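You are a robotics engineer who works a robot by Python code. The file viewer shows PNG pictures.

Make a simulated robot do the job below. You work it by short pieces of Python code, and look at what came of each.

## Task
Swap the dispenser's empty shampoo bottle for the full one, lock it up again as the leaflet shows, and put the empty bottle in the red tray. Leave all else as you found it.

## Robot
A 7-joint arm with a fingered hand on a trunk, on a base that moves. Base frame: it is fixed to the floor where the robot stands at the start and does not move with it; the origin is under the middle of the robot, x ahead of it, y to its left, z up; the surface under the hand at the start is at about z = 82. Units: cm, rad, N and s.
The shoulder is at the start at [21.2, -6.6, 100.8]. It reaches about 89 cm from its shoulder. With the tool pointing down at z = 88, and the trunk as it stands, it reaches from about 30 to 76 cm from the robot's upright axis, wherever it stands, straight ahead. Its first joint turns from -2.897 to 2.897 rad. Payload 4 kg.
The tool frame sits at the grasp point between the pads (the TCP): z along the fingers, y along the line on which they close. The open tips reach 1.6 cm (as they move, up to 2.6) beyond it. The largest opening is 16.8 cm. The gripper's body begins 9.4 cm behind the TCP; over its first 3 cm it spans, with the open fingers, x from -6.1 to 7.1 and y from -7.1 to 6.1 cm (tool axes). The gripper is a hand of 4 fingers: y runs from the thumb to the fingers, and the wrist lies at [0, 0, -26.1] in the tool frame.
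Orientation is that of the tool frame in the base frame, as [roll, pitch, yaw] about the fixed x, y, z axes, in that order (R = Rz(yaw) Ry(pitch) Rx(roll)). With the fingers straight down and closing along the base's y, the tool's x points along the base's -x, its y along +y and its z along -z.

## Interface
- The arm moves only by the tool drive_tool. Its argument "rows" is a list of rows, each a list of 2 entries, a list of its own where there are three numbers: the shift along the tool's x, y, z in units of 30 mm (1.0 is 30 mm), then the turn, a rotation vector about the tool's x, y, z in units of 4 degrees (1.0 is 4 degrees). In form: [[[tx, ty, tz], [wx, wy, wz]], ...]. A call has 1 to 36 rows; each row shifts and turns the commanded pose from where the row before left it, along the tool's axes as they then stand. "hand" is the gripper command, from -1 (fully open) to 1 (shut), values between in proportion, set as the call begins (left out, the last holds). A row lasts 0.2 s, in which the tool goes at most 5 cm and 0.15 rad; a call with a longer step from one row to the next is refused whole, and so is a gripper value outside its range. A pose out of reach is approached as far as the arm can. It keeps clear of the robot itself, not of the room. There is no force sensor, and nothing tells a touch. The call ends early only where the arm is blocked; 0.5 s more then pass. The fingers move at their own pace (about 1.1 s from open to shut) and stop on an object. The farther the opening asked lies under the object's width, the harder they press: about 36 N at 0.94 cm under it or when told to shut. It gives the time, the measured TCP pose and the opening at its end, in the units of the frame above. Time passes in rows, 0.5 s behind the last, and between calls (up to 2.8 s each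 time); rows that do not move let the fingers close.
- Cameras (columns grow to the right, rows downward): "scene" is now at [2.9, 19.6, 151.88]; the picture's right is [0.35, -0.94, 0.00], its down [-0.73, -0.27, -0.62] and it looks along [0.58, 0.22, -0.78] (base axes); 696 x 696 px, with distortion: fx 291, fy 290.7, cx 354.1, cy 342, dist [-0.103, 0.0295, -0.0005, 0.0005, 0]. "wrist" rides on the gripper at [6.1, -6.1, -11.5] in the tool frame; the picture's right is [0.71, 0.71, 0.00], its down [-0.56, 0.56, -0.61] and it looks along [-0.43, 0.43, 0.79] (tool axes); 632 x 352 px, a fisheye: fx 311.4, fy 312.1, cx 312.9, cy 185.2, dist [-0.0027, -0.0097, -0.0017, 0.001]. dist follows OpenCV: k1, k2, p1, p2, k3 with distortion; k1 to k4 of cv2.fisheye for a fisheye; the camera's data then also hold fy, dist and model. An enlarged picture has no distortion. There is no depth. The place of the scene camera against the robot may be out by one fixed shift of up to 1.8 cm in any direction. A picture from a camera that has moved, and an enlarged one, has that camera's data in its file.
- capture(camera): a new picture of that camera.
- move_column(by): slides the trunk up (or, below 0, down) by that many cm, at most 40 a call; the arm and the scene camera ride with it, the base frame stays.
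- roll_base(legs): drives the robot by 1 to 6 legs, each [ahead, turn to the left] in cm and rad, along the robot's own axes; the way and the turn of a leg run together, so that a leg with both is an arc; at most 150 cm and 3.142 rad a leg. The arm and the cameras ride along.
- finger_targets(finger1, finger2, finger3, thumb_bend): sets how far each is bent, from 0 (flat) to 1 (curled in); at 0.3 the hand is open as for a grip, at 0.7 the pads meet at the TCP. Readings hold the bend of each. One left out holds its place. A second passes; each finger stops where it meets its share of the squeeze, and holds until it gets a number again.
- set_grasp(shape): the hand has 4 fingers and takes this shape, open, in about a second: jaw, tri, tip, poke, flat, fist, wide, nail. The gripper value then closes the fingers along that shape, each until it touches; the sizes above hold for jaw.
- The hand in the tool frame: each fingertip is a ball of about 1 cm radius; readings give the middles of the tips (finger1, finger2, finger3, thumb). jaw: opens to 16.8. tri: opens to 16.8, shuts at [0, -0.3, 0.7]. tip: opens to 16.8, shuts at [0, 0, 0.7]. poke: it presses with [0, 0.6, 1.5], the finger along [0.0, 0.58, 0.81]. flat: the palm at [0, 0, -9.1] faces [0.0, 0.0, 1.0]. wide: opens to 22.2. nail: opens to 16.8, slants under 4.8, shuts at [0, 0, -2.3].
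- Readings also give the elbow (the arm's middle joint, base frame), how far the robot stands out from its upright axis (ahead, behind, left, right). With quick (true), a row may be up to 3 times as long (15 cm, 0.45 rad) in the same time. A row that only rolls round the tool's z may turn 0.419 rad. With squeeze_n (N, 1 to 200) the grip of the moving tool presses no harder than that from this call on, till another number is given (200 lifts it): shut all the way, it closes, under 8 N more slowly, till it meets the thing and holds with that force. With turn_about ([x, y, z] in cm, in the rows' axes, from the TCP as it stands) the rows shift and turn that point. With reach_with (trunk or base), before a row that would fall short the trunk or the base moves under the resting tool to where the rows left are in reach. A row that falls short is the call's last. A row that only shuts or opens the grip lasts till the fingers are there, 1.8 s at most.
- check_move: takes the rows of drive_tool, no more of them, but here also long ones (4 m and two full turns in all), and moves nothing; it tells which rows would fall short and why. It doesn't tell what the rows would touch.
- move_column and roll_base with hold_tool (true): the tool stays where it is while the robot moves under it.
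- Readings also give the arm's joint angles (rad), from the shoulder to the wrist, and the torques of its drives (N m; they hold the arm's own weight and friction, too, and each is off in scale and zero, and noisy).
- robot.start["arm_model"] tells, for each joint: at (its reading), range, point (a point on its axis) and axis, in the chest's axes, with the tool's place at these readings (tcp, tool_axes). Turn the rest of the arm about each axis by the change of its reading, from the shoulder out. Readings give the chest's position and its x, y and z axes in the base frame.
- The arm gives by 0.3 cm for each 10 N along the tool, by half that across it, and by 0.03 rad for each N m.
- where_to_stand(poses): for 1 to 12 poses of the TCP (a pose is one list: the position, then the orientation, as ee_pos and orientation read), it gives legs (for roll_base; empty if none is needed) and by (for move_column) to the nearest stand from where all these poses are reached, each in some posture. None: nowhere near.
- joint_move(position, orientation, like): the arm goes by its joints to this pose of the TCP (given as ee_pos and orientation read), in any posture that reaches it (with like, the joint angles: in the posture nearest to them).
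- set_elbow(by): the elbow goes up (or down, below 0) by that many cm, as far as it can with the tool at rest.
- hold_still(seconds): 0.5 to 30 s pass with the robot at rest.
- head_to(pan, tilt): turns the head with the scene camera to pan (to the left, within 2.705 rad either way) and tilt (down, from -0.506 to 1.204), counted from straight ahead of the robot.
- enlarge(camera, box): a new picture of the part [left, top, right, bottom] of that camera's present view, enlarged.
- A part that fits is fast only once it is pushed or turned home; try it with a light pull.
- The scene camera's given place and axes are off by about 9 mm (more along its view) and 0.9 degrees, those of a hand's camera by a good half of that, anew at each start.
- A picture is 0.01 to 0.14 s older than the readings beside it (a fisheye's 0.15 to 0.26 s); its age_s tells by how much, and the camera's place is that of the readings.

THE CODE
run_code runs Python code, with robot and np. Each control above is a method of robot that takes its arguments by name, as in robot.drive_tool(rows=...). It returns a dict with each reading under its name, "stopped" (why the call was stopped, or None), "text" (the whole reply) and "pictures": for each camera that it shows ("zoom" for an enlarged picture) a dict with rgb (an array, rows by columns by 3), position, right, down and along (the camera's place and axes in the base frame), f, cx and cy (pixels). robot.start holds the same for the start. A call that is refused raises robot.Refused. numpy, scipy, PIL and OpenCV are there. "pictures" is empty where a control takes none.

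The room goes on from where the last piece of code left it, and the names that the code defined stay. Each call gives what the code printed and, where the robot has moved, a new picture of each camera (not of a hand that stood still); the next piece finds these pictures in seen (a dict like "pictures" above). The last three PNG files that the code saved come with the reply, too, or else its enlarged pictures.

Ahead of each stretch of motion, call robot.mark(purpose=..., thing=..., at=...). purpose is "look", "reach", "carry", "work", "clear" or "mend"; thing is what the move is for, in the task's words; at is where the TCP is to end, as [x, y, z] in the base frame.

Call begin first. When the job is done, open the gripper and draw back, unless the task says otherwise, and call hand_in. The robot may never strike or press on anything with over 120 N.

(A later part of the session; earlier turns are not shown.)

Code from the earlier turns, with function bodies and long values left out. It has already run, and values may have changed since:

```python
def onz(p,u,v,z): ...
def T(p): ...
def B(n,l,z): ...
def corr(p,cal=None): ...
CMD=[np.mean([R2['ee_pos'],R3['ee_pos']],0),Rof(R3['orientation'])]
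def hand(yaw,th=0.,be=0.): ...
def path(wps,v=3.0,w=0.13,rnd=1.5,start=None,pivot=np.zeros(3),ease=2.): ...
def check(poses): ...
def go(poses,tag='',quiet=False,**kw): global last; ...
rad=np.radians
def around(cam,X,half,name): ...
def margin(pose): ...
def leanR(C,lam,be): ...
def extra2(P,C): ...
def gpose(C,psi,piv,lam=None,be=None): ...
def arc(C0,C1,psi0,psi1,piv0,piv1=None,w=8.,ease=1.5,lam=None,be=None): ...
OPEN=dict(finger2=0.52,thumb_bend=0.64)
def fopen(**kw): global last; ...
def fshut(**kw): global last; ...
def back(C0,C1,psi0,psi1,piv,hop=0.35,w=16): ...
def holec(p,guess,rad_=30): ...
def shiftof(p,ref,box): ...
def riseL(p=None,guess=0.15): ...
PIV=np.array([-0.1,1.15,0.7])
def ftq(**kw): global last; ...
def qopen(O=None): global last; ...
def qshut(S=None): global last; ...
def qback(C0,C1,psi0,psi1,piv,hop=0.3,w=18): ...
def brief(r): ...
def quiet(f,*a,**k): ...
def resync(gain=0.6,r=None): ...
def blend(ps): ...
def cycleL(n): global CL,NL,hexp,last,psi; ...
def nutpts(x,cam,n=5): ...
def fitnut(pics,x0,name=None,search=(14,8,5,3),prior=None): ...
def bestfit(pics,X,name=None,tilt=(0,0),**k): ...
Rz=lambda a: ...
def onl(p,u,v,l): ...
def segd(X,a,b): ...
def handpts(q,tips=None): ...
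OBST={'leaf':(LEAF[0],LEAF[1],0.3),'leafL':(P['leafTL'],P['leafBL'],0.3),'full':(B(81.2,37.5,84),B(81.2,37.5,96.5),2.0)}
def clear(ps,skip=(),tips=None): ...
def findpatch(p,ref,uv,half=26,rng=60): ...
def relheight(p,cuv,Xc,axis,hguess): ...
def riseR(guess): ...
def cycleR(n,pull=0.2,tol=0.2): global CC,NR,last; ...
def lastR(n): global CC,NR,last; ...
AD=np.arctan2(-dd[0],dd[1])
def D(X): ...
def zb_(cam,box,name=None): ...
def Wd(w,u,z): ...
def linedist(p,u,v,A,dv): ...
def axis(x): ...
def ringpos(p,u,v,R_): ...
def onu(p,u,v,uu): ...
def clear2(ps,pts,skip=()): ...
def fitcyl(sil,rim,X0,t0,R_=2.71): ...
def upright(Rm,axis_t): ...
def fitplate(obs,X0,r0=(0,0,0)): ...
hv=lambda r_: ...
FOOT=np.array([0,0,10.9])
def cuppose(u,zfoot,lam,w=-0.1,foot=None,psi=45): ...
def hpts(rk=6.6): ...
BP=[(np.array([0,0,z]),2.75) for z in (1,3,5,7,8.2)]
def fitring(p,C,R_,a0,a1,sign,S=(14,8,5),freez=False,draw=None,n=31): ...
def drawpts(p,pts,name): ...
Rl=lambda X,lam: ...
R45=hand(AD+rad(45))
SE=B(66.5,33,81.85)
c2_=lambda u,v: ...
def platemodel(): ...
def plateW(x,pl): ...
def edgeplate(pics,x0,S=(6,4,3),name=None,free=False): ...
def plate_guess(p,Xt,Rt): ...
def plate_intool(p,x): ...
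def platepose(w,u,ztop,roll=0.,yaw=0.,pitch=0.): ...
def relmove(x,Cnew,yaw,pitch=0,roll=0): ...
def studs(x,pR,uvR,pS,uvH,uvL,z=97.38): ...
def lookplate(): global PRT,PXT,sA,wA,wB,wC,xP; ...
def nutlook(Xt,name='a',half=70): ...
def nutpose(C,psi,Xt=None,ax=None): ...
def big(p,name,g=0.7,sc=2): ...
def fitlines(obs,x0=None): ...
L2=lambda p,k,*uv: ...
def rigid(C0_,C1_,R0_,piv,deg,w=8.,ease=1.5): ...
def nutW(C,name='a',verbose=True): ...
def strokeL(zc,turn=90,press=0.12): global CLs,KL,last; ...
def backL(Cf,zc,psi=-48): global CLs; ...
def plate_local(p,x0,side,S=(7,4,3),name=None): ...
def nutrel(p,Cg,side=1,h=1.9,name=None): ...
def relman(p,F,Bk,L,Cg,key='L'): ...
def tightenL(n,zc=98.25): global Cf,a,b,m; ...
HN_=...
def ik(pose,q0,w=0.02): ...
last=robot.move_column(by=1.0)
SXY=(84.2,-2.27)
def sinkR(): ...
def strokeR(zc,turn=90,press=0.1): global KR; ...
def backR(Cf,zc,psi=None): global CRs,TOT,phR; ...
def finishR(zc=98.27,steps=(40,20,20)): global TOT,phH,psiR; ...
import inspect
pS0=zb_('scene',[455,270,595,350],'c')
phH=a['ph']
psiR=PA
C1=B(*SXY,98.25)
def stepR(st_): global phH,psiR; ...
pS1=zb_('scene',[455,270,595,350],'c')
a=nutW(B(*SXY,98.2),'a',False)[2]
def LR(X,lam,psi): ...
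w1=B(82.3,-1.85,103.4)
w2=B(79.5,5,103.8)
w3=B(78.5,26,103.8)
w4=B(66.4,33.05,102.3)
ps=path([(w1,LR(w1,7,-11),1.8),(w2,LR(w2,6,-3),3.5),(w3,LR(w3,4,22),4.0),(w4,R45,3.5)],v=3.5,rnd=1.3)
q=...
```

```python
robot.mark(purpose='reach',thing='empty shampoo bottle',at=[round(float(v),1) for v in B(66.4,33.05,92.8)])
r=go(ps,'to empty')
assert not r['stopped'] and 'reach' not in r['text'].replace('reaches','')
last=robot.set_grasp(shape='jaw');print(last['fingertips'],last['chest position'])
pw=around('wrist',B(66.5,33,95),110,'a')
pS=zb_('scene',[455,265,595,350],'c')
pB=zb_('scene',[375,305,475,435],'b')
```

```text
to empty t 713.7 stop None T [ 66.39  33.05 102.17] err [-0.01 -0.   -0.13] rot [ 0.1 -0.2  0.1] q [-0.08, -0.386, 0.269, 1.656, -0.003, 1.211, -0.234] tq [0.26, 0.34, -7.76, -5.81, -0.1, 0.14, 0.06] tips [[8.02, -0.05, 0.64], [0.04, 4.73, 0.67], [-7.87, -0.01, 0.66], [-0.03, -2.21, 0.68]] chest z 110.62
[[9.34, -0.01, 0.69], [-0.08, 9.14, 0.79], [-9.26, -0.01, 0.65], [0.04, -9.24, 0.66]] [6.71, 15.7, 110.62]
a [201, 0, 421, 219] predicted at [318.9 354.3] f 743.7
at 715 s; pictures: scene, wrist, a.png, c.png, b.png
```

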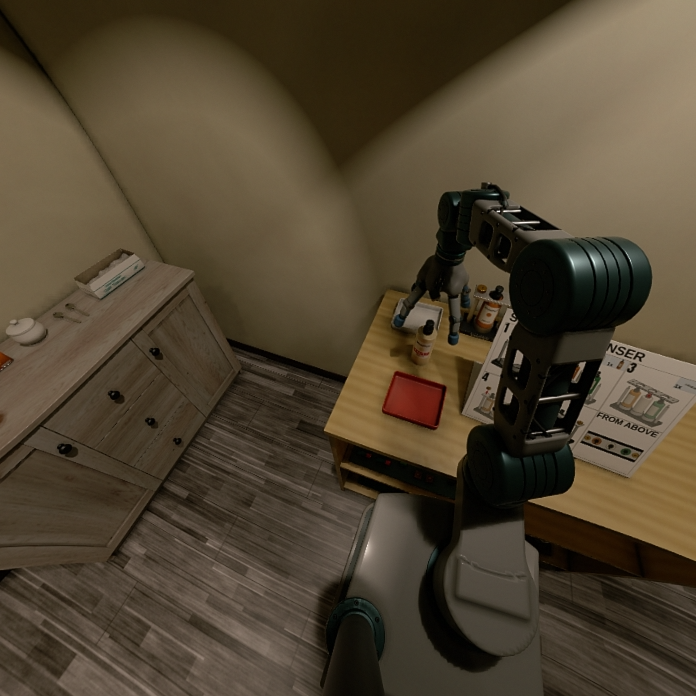

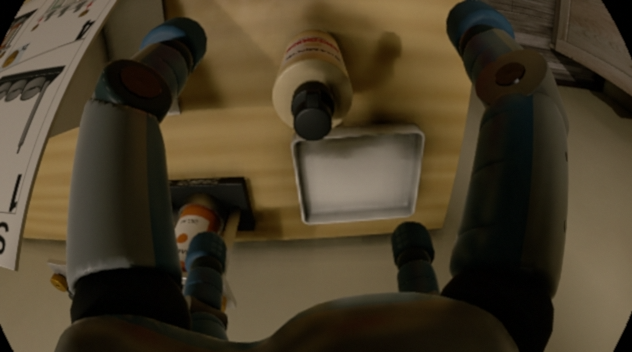

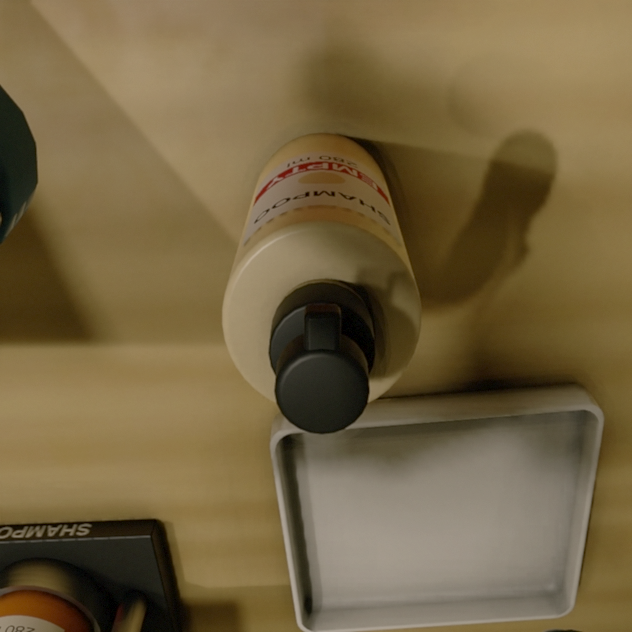

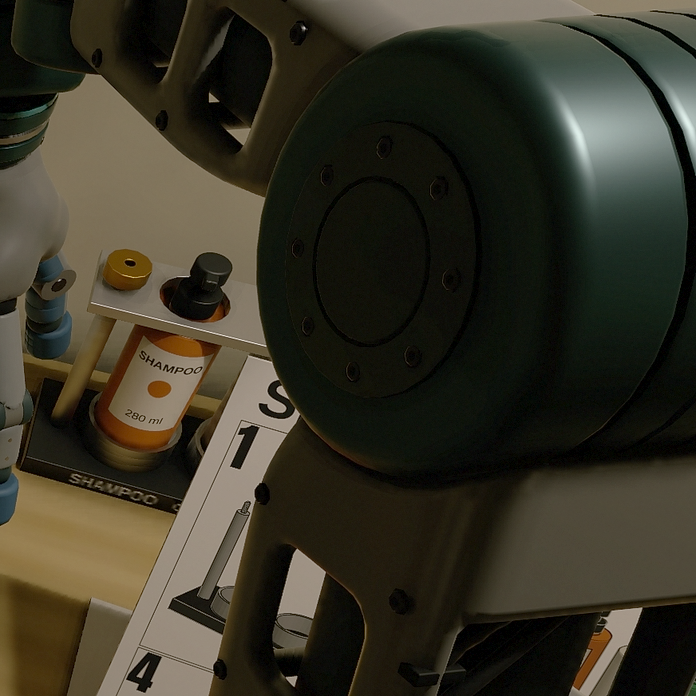

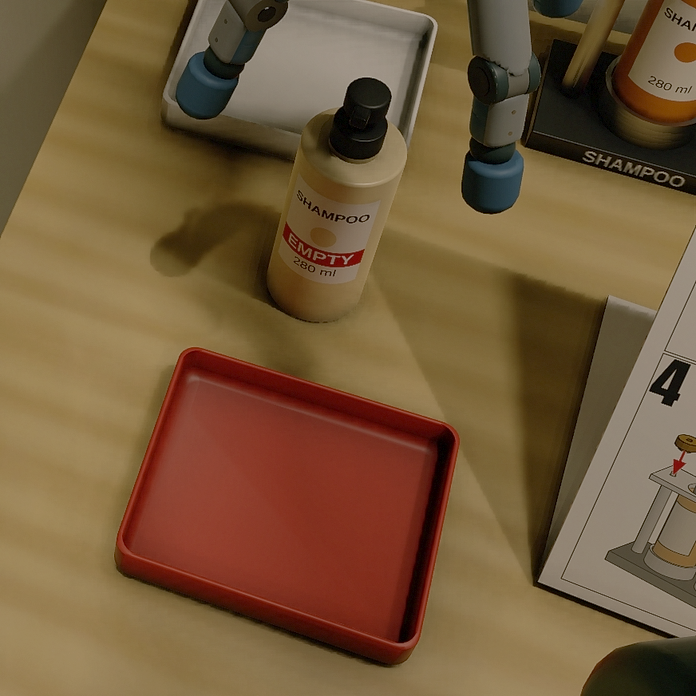

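```python
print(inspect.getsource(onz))
for z in (97.8,98.0,98.2): print('pump',z,T(onz(corr(pw),(322,391),z)).round(2))
for z in (93.5,94,94.5): print('shoulder',z,T(onz(corr(pw),(321.5,318),z)).round(2))
for uv in [(188,349),(459,428),(409,652),(117,549)]: print('tray',T(onz(corr(pB),uv,84.1)).round(2))
print('pumpS',T(onz(corr(pB),(368,93),98.0)).round(2))
```

```text
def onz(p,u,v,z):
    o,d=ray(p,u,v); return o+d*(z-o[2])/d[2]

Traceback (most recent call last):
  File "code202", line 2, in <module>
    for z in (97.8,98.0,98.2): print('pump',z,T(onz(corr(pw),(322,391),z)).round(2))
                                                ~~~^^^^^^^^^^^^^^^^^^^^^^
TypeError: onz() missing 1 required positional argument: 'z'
at 715 s; pictures: none, as the robot has not moved
```

```python
for z in (97.8,98.0,98.2): print('pump',z,T(onz(corr(pw),322,391,z)).round(2))
for z in (93.5,94,94.5): print('shoulder',z,T(onz(corr(pw),321.5,318,z)).round(2))
for uv in [(188,349),(459,428),(409,652),(117,549)]: print('tray',T(onz(corr(pB),*uv,84.1)).round(2))
print('pumpS',T(onz(corr(pB),368,93,98.0)).round(2))
```

```text
pump 97.8 [66.18 33.12 97.8 ]
pump 98.0 [66.09 33.12 98.  ]
pump 98.2 [65.99 33.13 98.2 ]
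shoulder 93.5 [66.1 33.1 93.5]
shoulder 94 [65.9  33.11 94.  ]
shoulder 94.5 [65.71 33.13 94.5 ]
tray [57.8  38.63 84.1 ]
tray [57.94 24.14 84.1 ]
tray [45.01 24.43 84.1 ]
tray [45.29 38.84 84.1 ]
pumpS [66.12 33.28 98.  ]
at 715 s; pictures: none, as the robot has not moved
```

```python
resync()
G=B(66.2,33.12,92.8)
robot.mark(purpose='reach',thing='empty shampoo bottle',at=[round(float(v),1) for v in G])
ps=path([(B(66.2,33.12,98),R45),(G,R45)],v=2.0)
TR=B(51.5,31.5,82.2)
ps_all=ps+path([(B(66.2,33.12,86.3),R45,1.5),(B(51.5,31.5,86.3),R45,3.),(TR,R45,1.0)],pivot=FOOT,start=ps[-1]);r=check(ps_all);assert 'every row' in r['text']
r=go(ps,'down',hand=hv(5.5));assert not r['stopped']
r=go([ps[-1]]*5,'close',hand=0.44,squeeze_n=25);print(r['opening'] if 'opening' in r else r['text'])
pB=zb_('scene',[375,305,475,435],'b')
```

```text
21 every row is in reach
fingertips at the last pose, as now bent (base frame): [[38.1, 45.9, 92.4], [51.1, 47.1, 92.4], [52.4, 34.1, 92.5], [39.4, 32.9, 92.5]]
down t 716.5 stop None T [66.25 33.04 92.88] err [ 0.05 -0.08  0.08] rot [-0.3 -0.2 -0.2] q [-0.07, -0.407, 0.401, 1.815, 0.01, 0.925, -0.232] tq [0.01, 0.16, -8.59, -4.92, -0.04, -0.05, 0.08] tips [[5.38, 0.01, 0.7], [0.03, 5.43, 0.75], [-5.39, 0.01, 0.72], [-0.02, -5.38, 0.66]] chest z 110.62
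close t 718.5 stop None T [66.26 33.08 92.87] err [ 0.06 -0.04  0.07] rot [-0.2 -0.2 -0.2] q [-0.07, -0.407, 0.401, 1.815, 0.01, 0.925, -0.232] tq [0.35, 0.1, -8.82, -5.07, 0.01, 0.1, 0.01] tips [[3.25, 0.03, 0.54], [-0.03, 3.33, 0.67], [-3.35, 0.04, 0.62], [-0.01, -3.28, 0.47]] chest z 110.62
time: 718.5
ee_pos: [59.44, 44.17, 92.87]
orientation: [3.141, 0.006, 2.45]
gripper_width: 5.34
shape: jaw
bend: [0.59, 0.59, 0.59, 0.57]
fingertips: [[3.25, 0.03, 0.54], [-0.03, 3.33, 0.67], [-3.35, 0.04, 0.62], [-0.01, -3.28, 0.47]]
joint angles: [-0.07, -0.407, 0.401, 1.815, 0.01, 0.925, -0.232]
joint torques: [0.35, 0.1, -8.82, -5.07, 0.01, 0.1, 0.01]
elbow: [39.66, 29.21, 133.35]
joints allow a turn about the tool's z of: [3.491, -2.793]
trunk travel left (down, up): [-59.0, 0.0]
robot x, y, heading: [6.96, 15.8, 0.174]
stands out: [63.8, 26.4, 26.7, 26.7]
chest position: [6.72, 15.7, 110.62]
chest axes: [[0.9844, 0.176, -0.0001], [-0.176, 0.9844, -0.0001], [0.0001, 0.0001, 1.0]]
head pan, tilt: [0.354, 0.897]
at 719 s; pictures: scene, wrist, b.png
```

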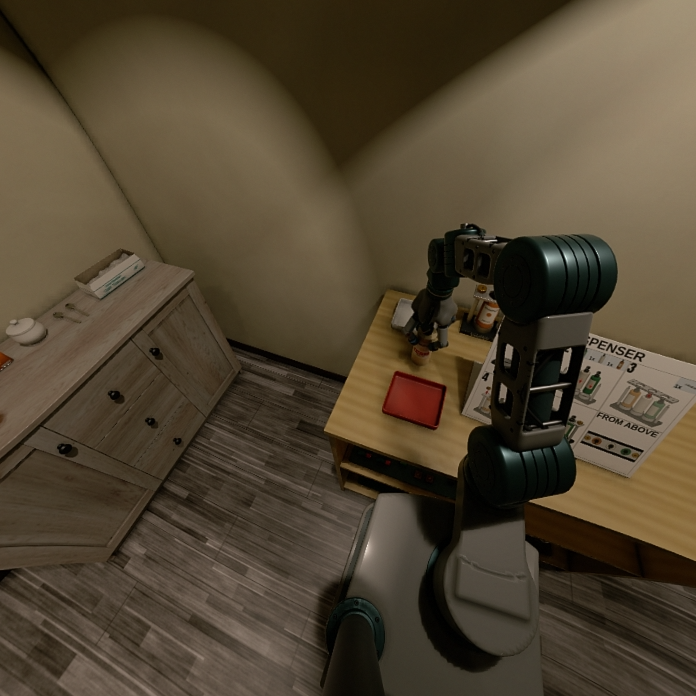

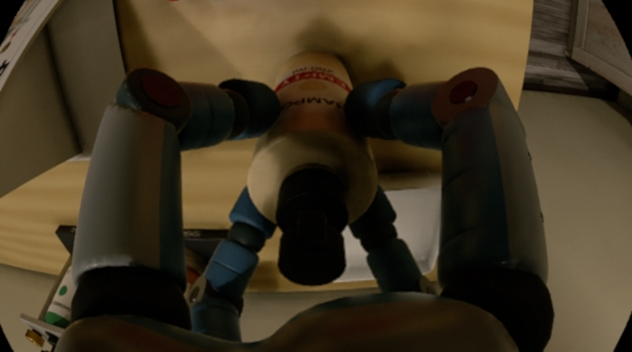

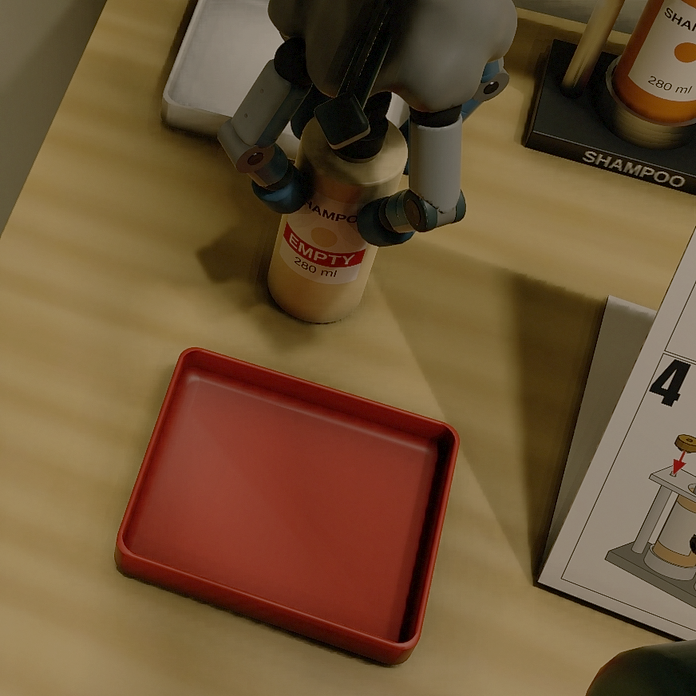

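```python
GT=B(51.5,31.5,93.12)
robot.mark(purpose='carry',thing='empty shampoo bottle',at=[round(float(v),1) for v in GT])
ps=path([(B(66.0,33.1,97.6),R45,1.6),(B(51.6,31.5,97.6),R45,2.6),(B(51.5,31.5,94.2),R45,1.4),(GT,R45,0.6)],rnd=1.2)
print([T(p[0]).round(1).tolist() for p in ps])
r=check(ps);assert 'every row' in r['text'];clear2(ps,hpts(),skip=('cond','condp'))
r=go(ps,'carry');print(r['gripper_width'])
pB2=zb_('scene',[370,325,470,435],'b')
```

```text
[[66.2, 33.1, 93.2], [66.1, 33.1, 94.4], [66.0, 33.1, 95.9], [65.5, 33.0, 97.2], [63.5, 32.8, 97.6], [61.0, 32.5, 97.6], [58.5, 32.3, 97.6], [55.9, 32.0, 97.6], [53.5, 31.7, 97.5], [51.9, 31.5, 97.0], [51.6, 31.5, 95.8], [51.5, 31.5, 94.6], [51.5, 31.5, 93.7], [51.5, 31.5, 93.3], [51.5, 31.5, 93.1]]
15 every row is in reach
fingertips at the last pose, as now bent (base frame): [[42.7, 42.1, 92.7], [47.3, 42.6, 92.6], [47.8, 38.0, 92.6], [43.1, 37.5, 92.7]]
{'leaf': (7.9, 0), 'leafL': (7.5, 14), 'p1': (16.2, 0), 'p2': (20.9, 0), 'p3': (26.6, 0), 'post1': (14.8, 0), 'post2': (31.1, 0), 'b1': (15.3, 0), 'b3': (25.6, 0), 'leafback': (7.9, 0), 'b2': (19.8, 0), 'nutL': (13.3, 0), 'wall': 20.7}
carry t 722.0 stop None T [51.51 31.64 93.15] err [0.01 0.14 0.03] rot [-0.  -0.2 -0.1] q [-0.11, -0.565, -0.054, 2.41, 0.009, 0.784, -0.033] tq [-0.06, 0.13, -3.93, -4.06, 0.05, 0.08, 0.07] tips [[3.25, 0.03, 0.54], [-0.03, 3.33, 0.67], [-3.35, 0.04, 0.62], [-0.01, -3.28, 0.47]] chest z 110.62
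5.29
at 722 s; pictures: scene, wrist, b.png
```

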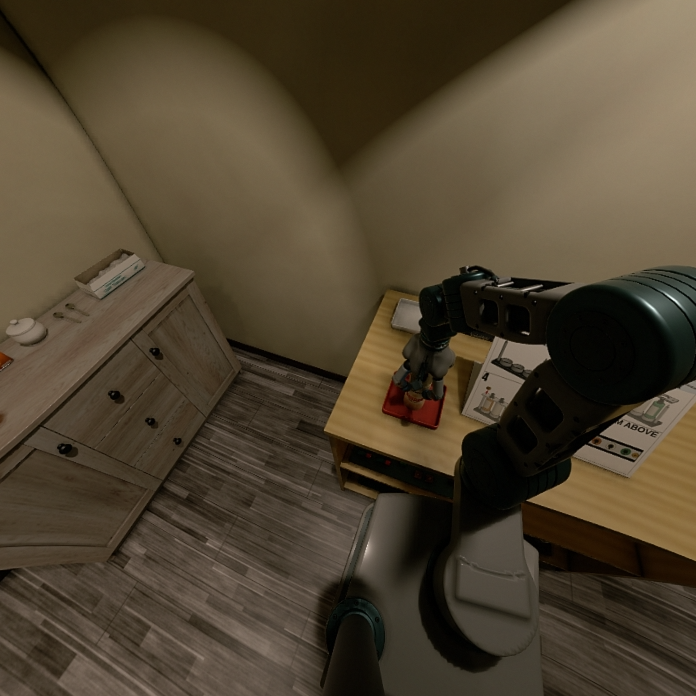

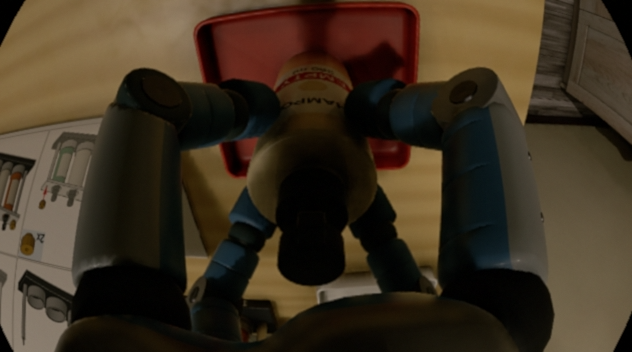

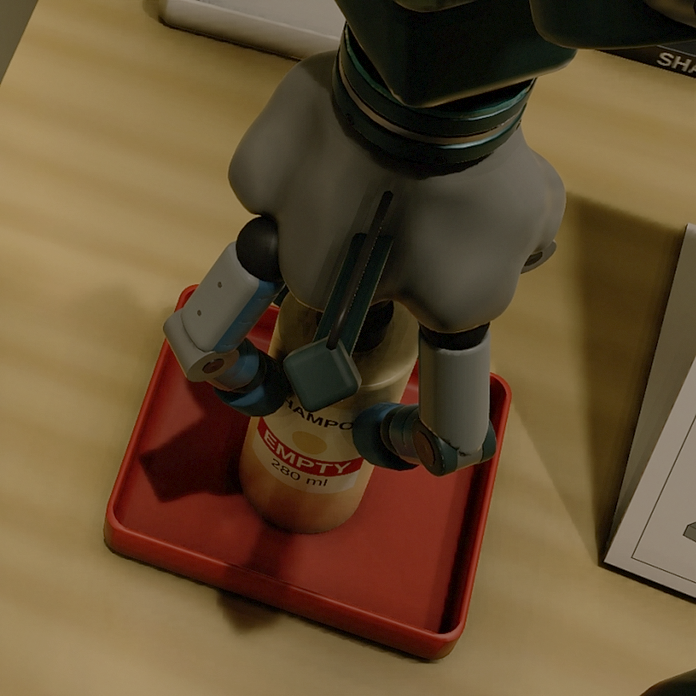

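```python
E=B(54,35,109)
robot.mark(purpose='clear',thing='empty shampoo bottle',at=[round(float(v),1) for v in E])
ps=[(CMD[0].copy(),CMD[1].copy())]*3+path([(B(51.5,31.5,103),R45,2.5),(E,R45,3.0)],rnd=1.0)
r=check(ps);assert 'every row' in r['text']
op=[(np.array(a,float),1.4) for a in ([9.4,0,.7],[-9.4,0,.7],[0,9.4,.7],[0,-9.4,.7],[9,0,-4],[-9,0,-4],[0,9,-4],[0,-9,-4])]
clear2(ps,op+hpts()[8:],skip=('cond','condp'))
r=go(ps,'clear',hand=-1);print(r['gripper_width'])
pB3=zb_('scene',[370,325,470,435],'b')
pS=zb_('scene',[440,255,600,360],'c')
pw=zb_('wrist',[0,120,330,352],'a')
```

```text
12 every row is in reach
fingertips at the last pose, as now bent (base frame): [[44.5, 46.1, 108.5], [49.2, 46.5, 108.4], [49.6, 41.9, 108.5], [45.0, 41.4, 108.5]]
{'leaf': (10.0, 8), 'leafL': (4.4, 0), 'p1': (26.3, 5), 'p2': (28.5, 5), 'p3': (32.1, 5), 'post1': (26.4, 0), 'post2': (35.4, 3), 'b1': (25.0, 0), 'b3': (30.8, 3), 'leafback': (10.0, 8), 'b2': (27.1, 3), 'nutL': (24.9, 5), 'wall': 31.9}
clear t 726.1 stop None T [ 54.    35.23 108.93] err [ 0.    0.23 -0.07] rot [-0.4 -0.  -0.2] q [-0.148, -0.555, -0.134, 1.901, 0.03, 1.375, -0.028] tq [0.38, 0.05, -4.87, -5.76, 0.16, 0.04, -0.03] tips [[9.37, 0.08, 0.59], [-0.03, 9.36, 0.61], [-9.32, -0.03, 0.69], [0.03, -9.38, 0.66]] chest z 110.58
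16.78
at 726 s; pictures: scene, wrist, b.png, c.png, a.png
```

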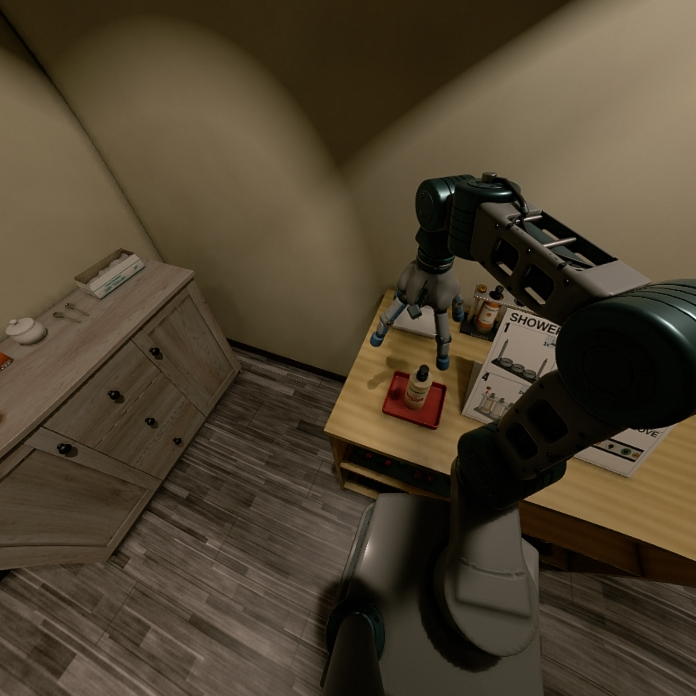

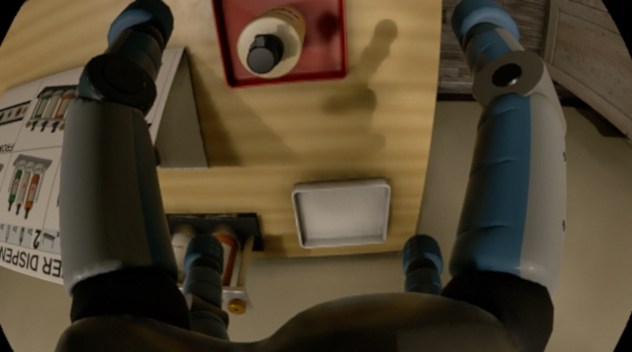

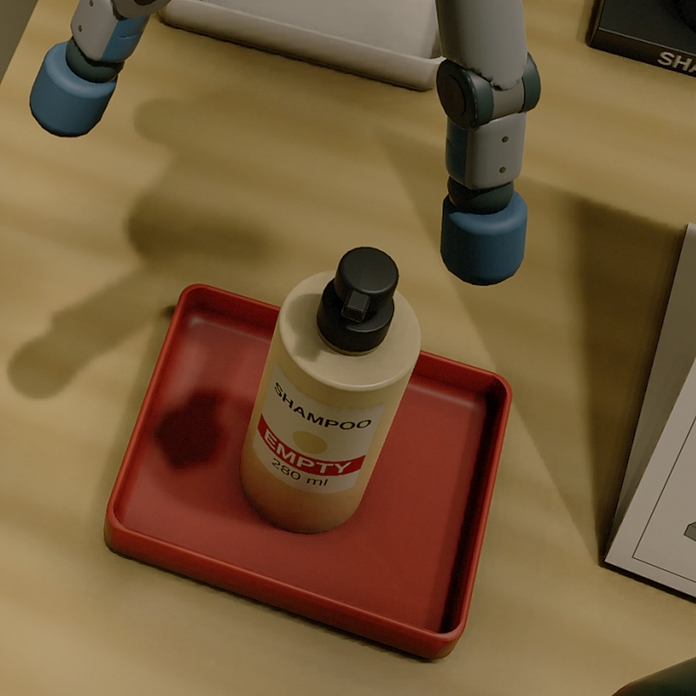

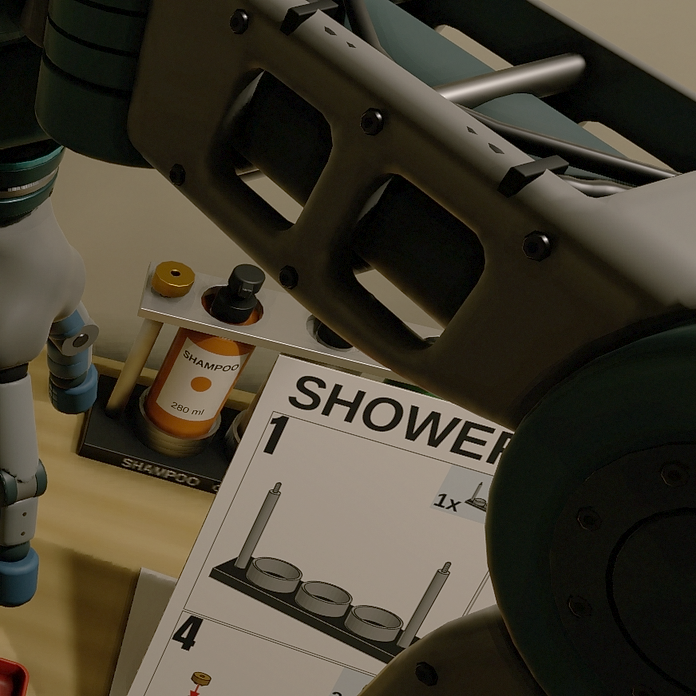

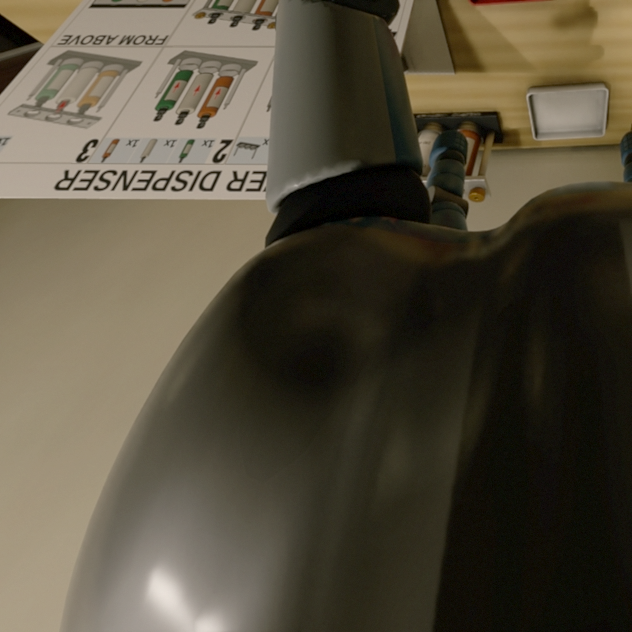

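Request:
hand_in()

```text
Handed in.
```

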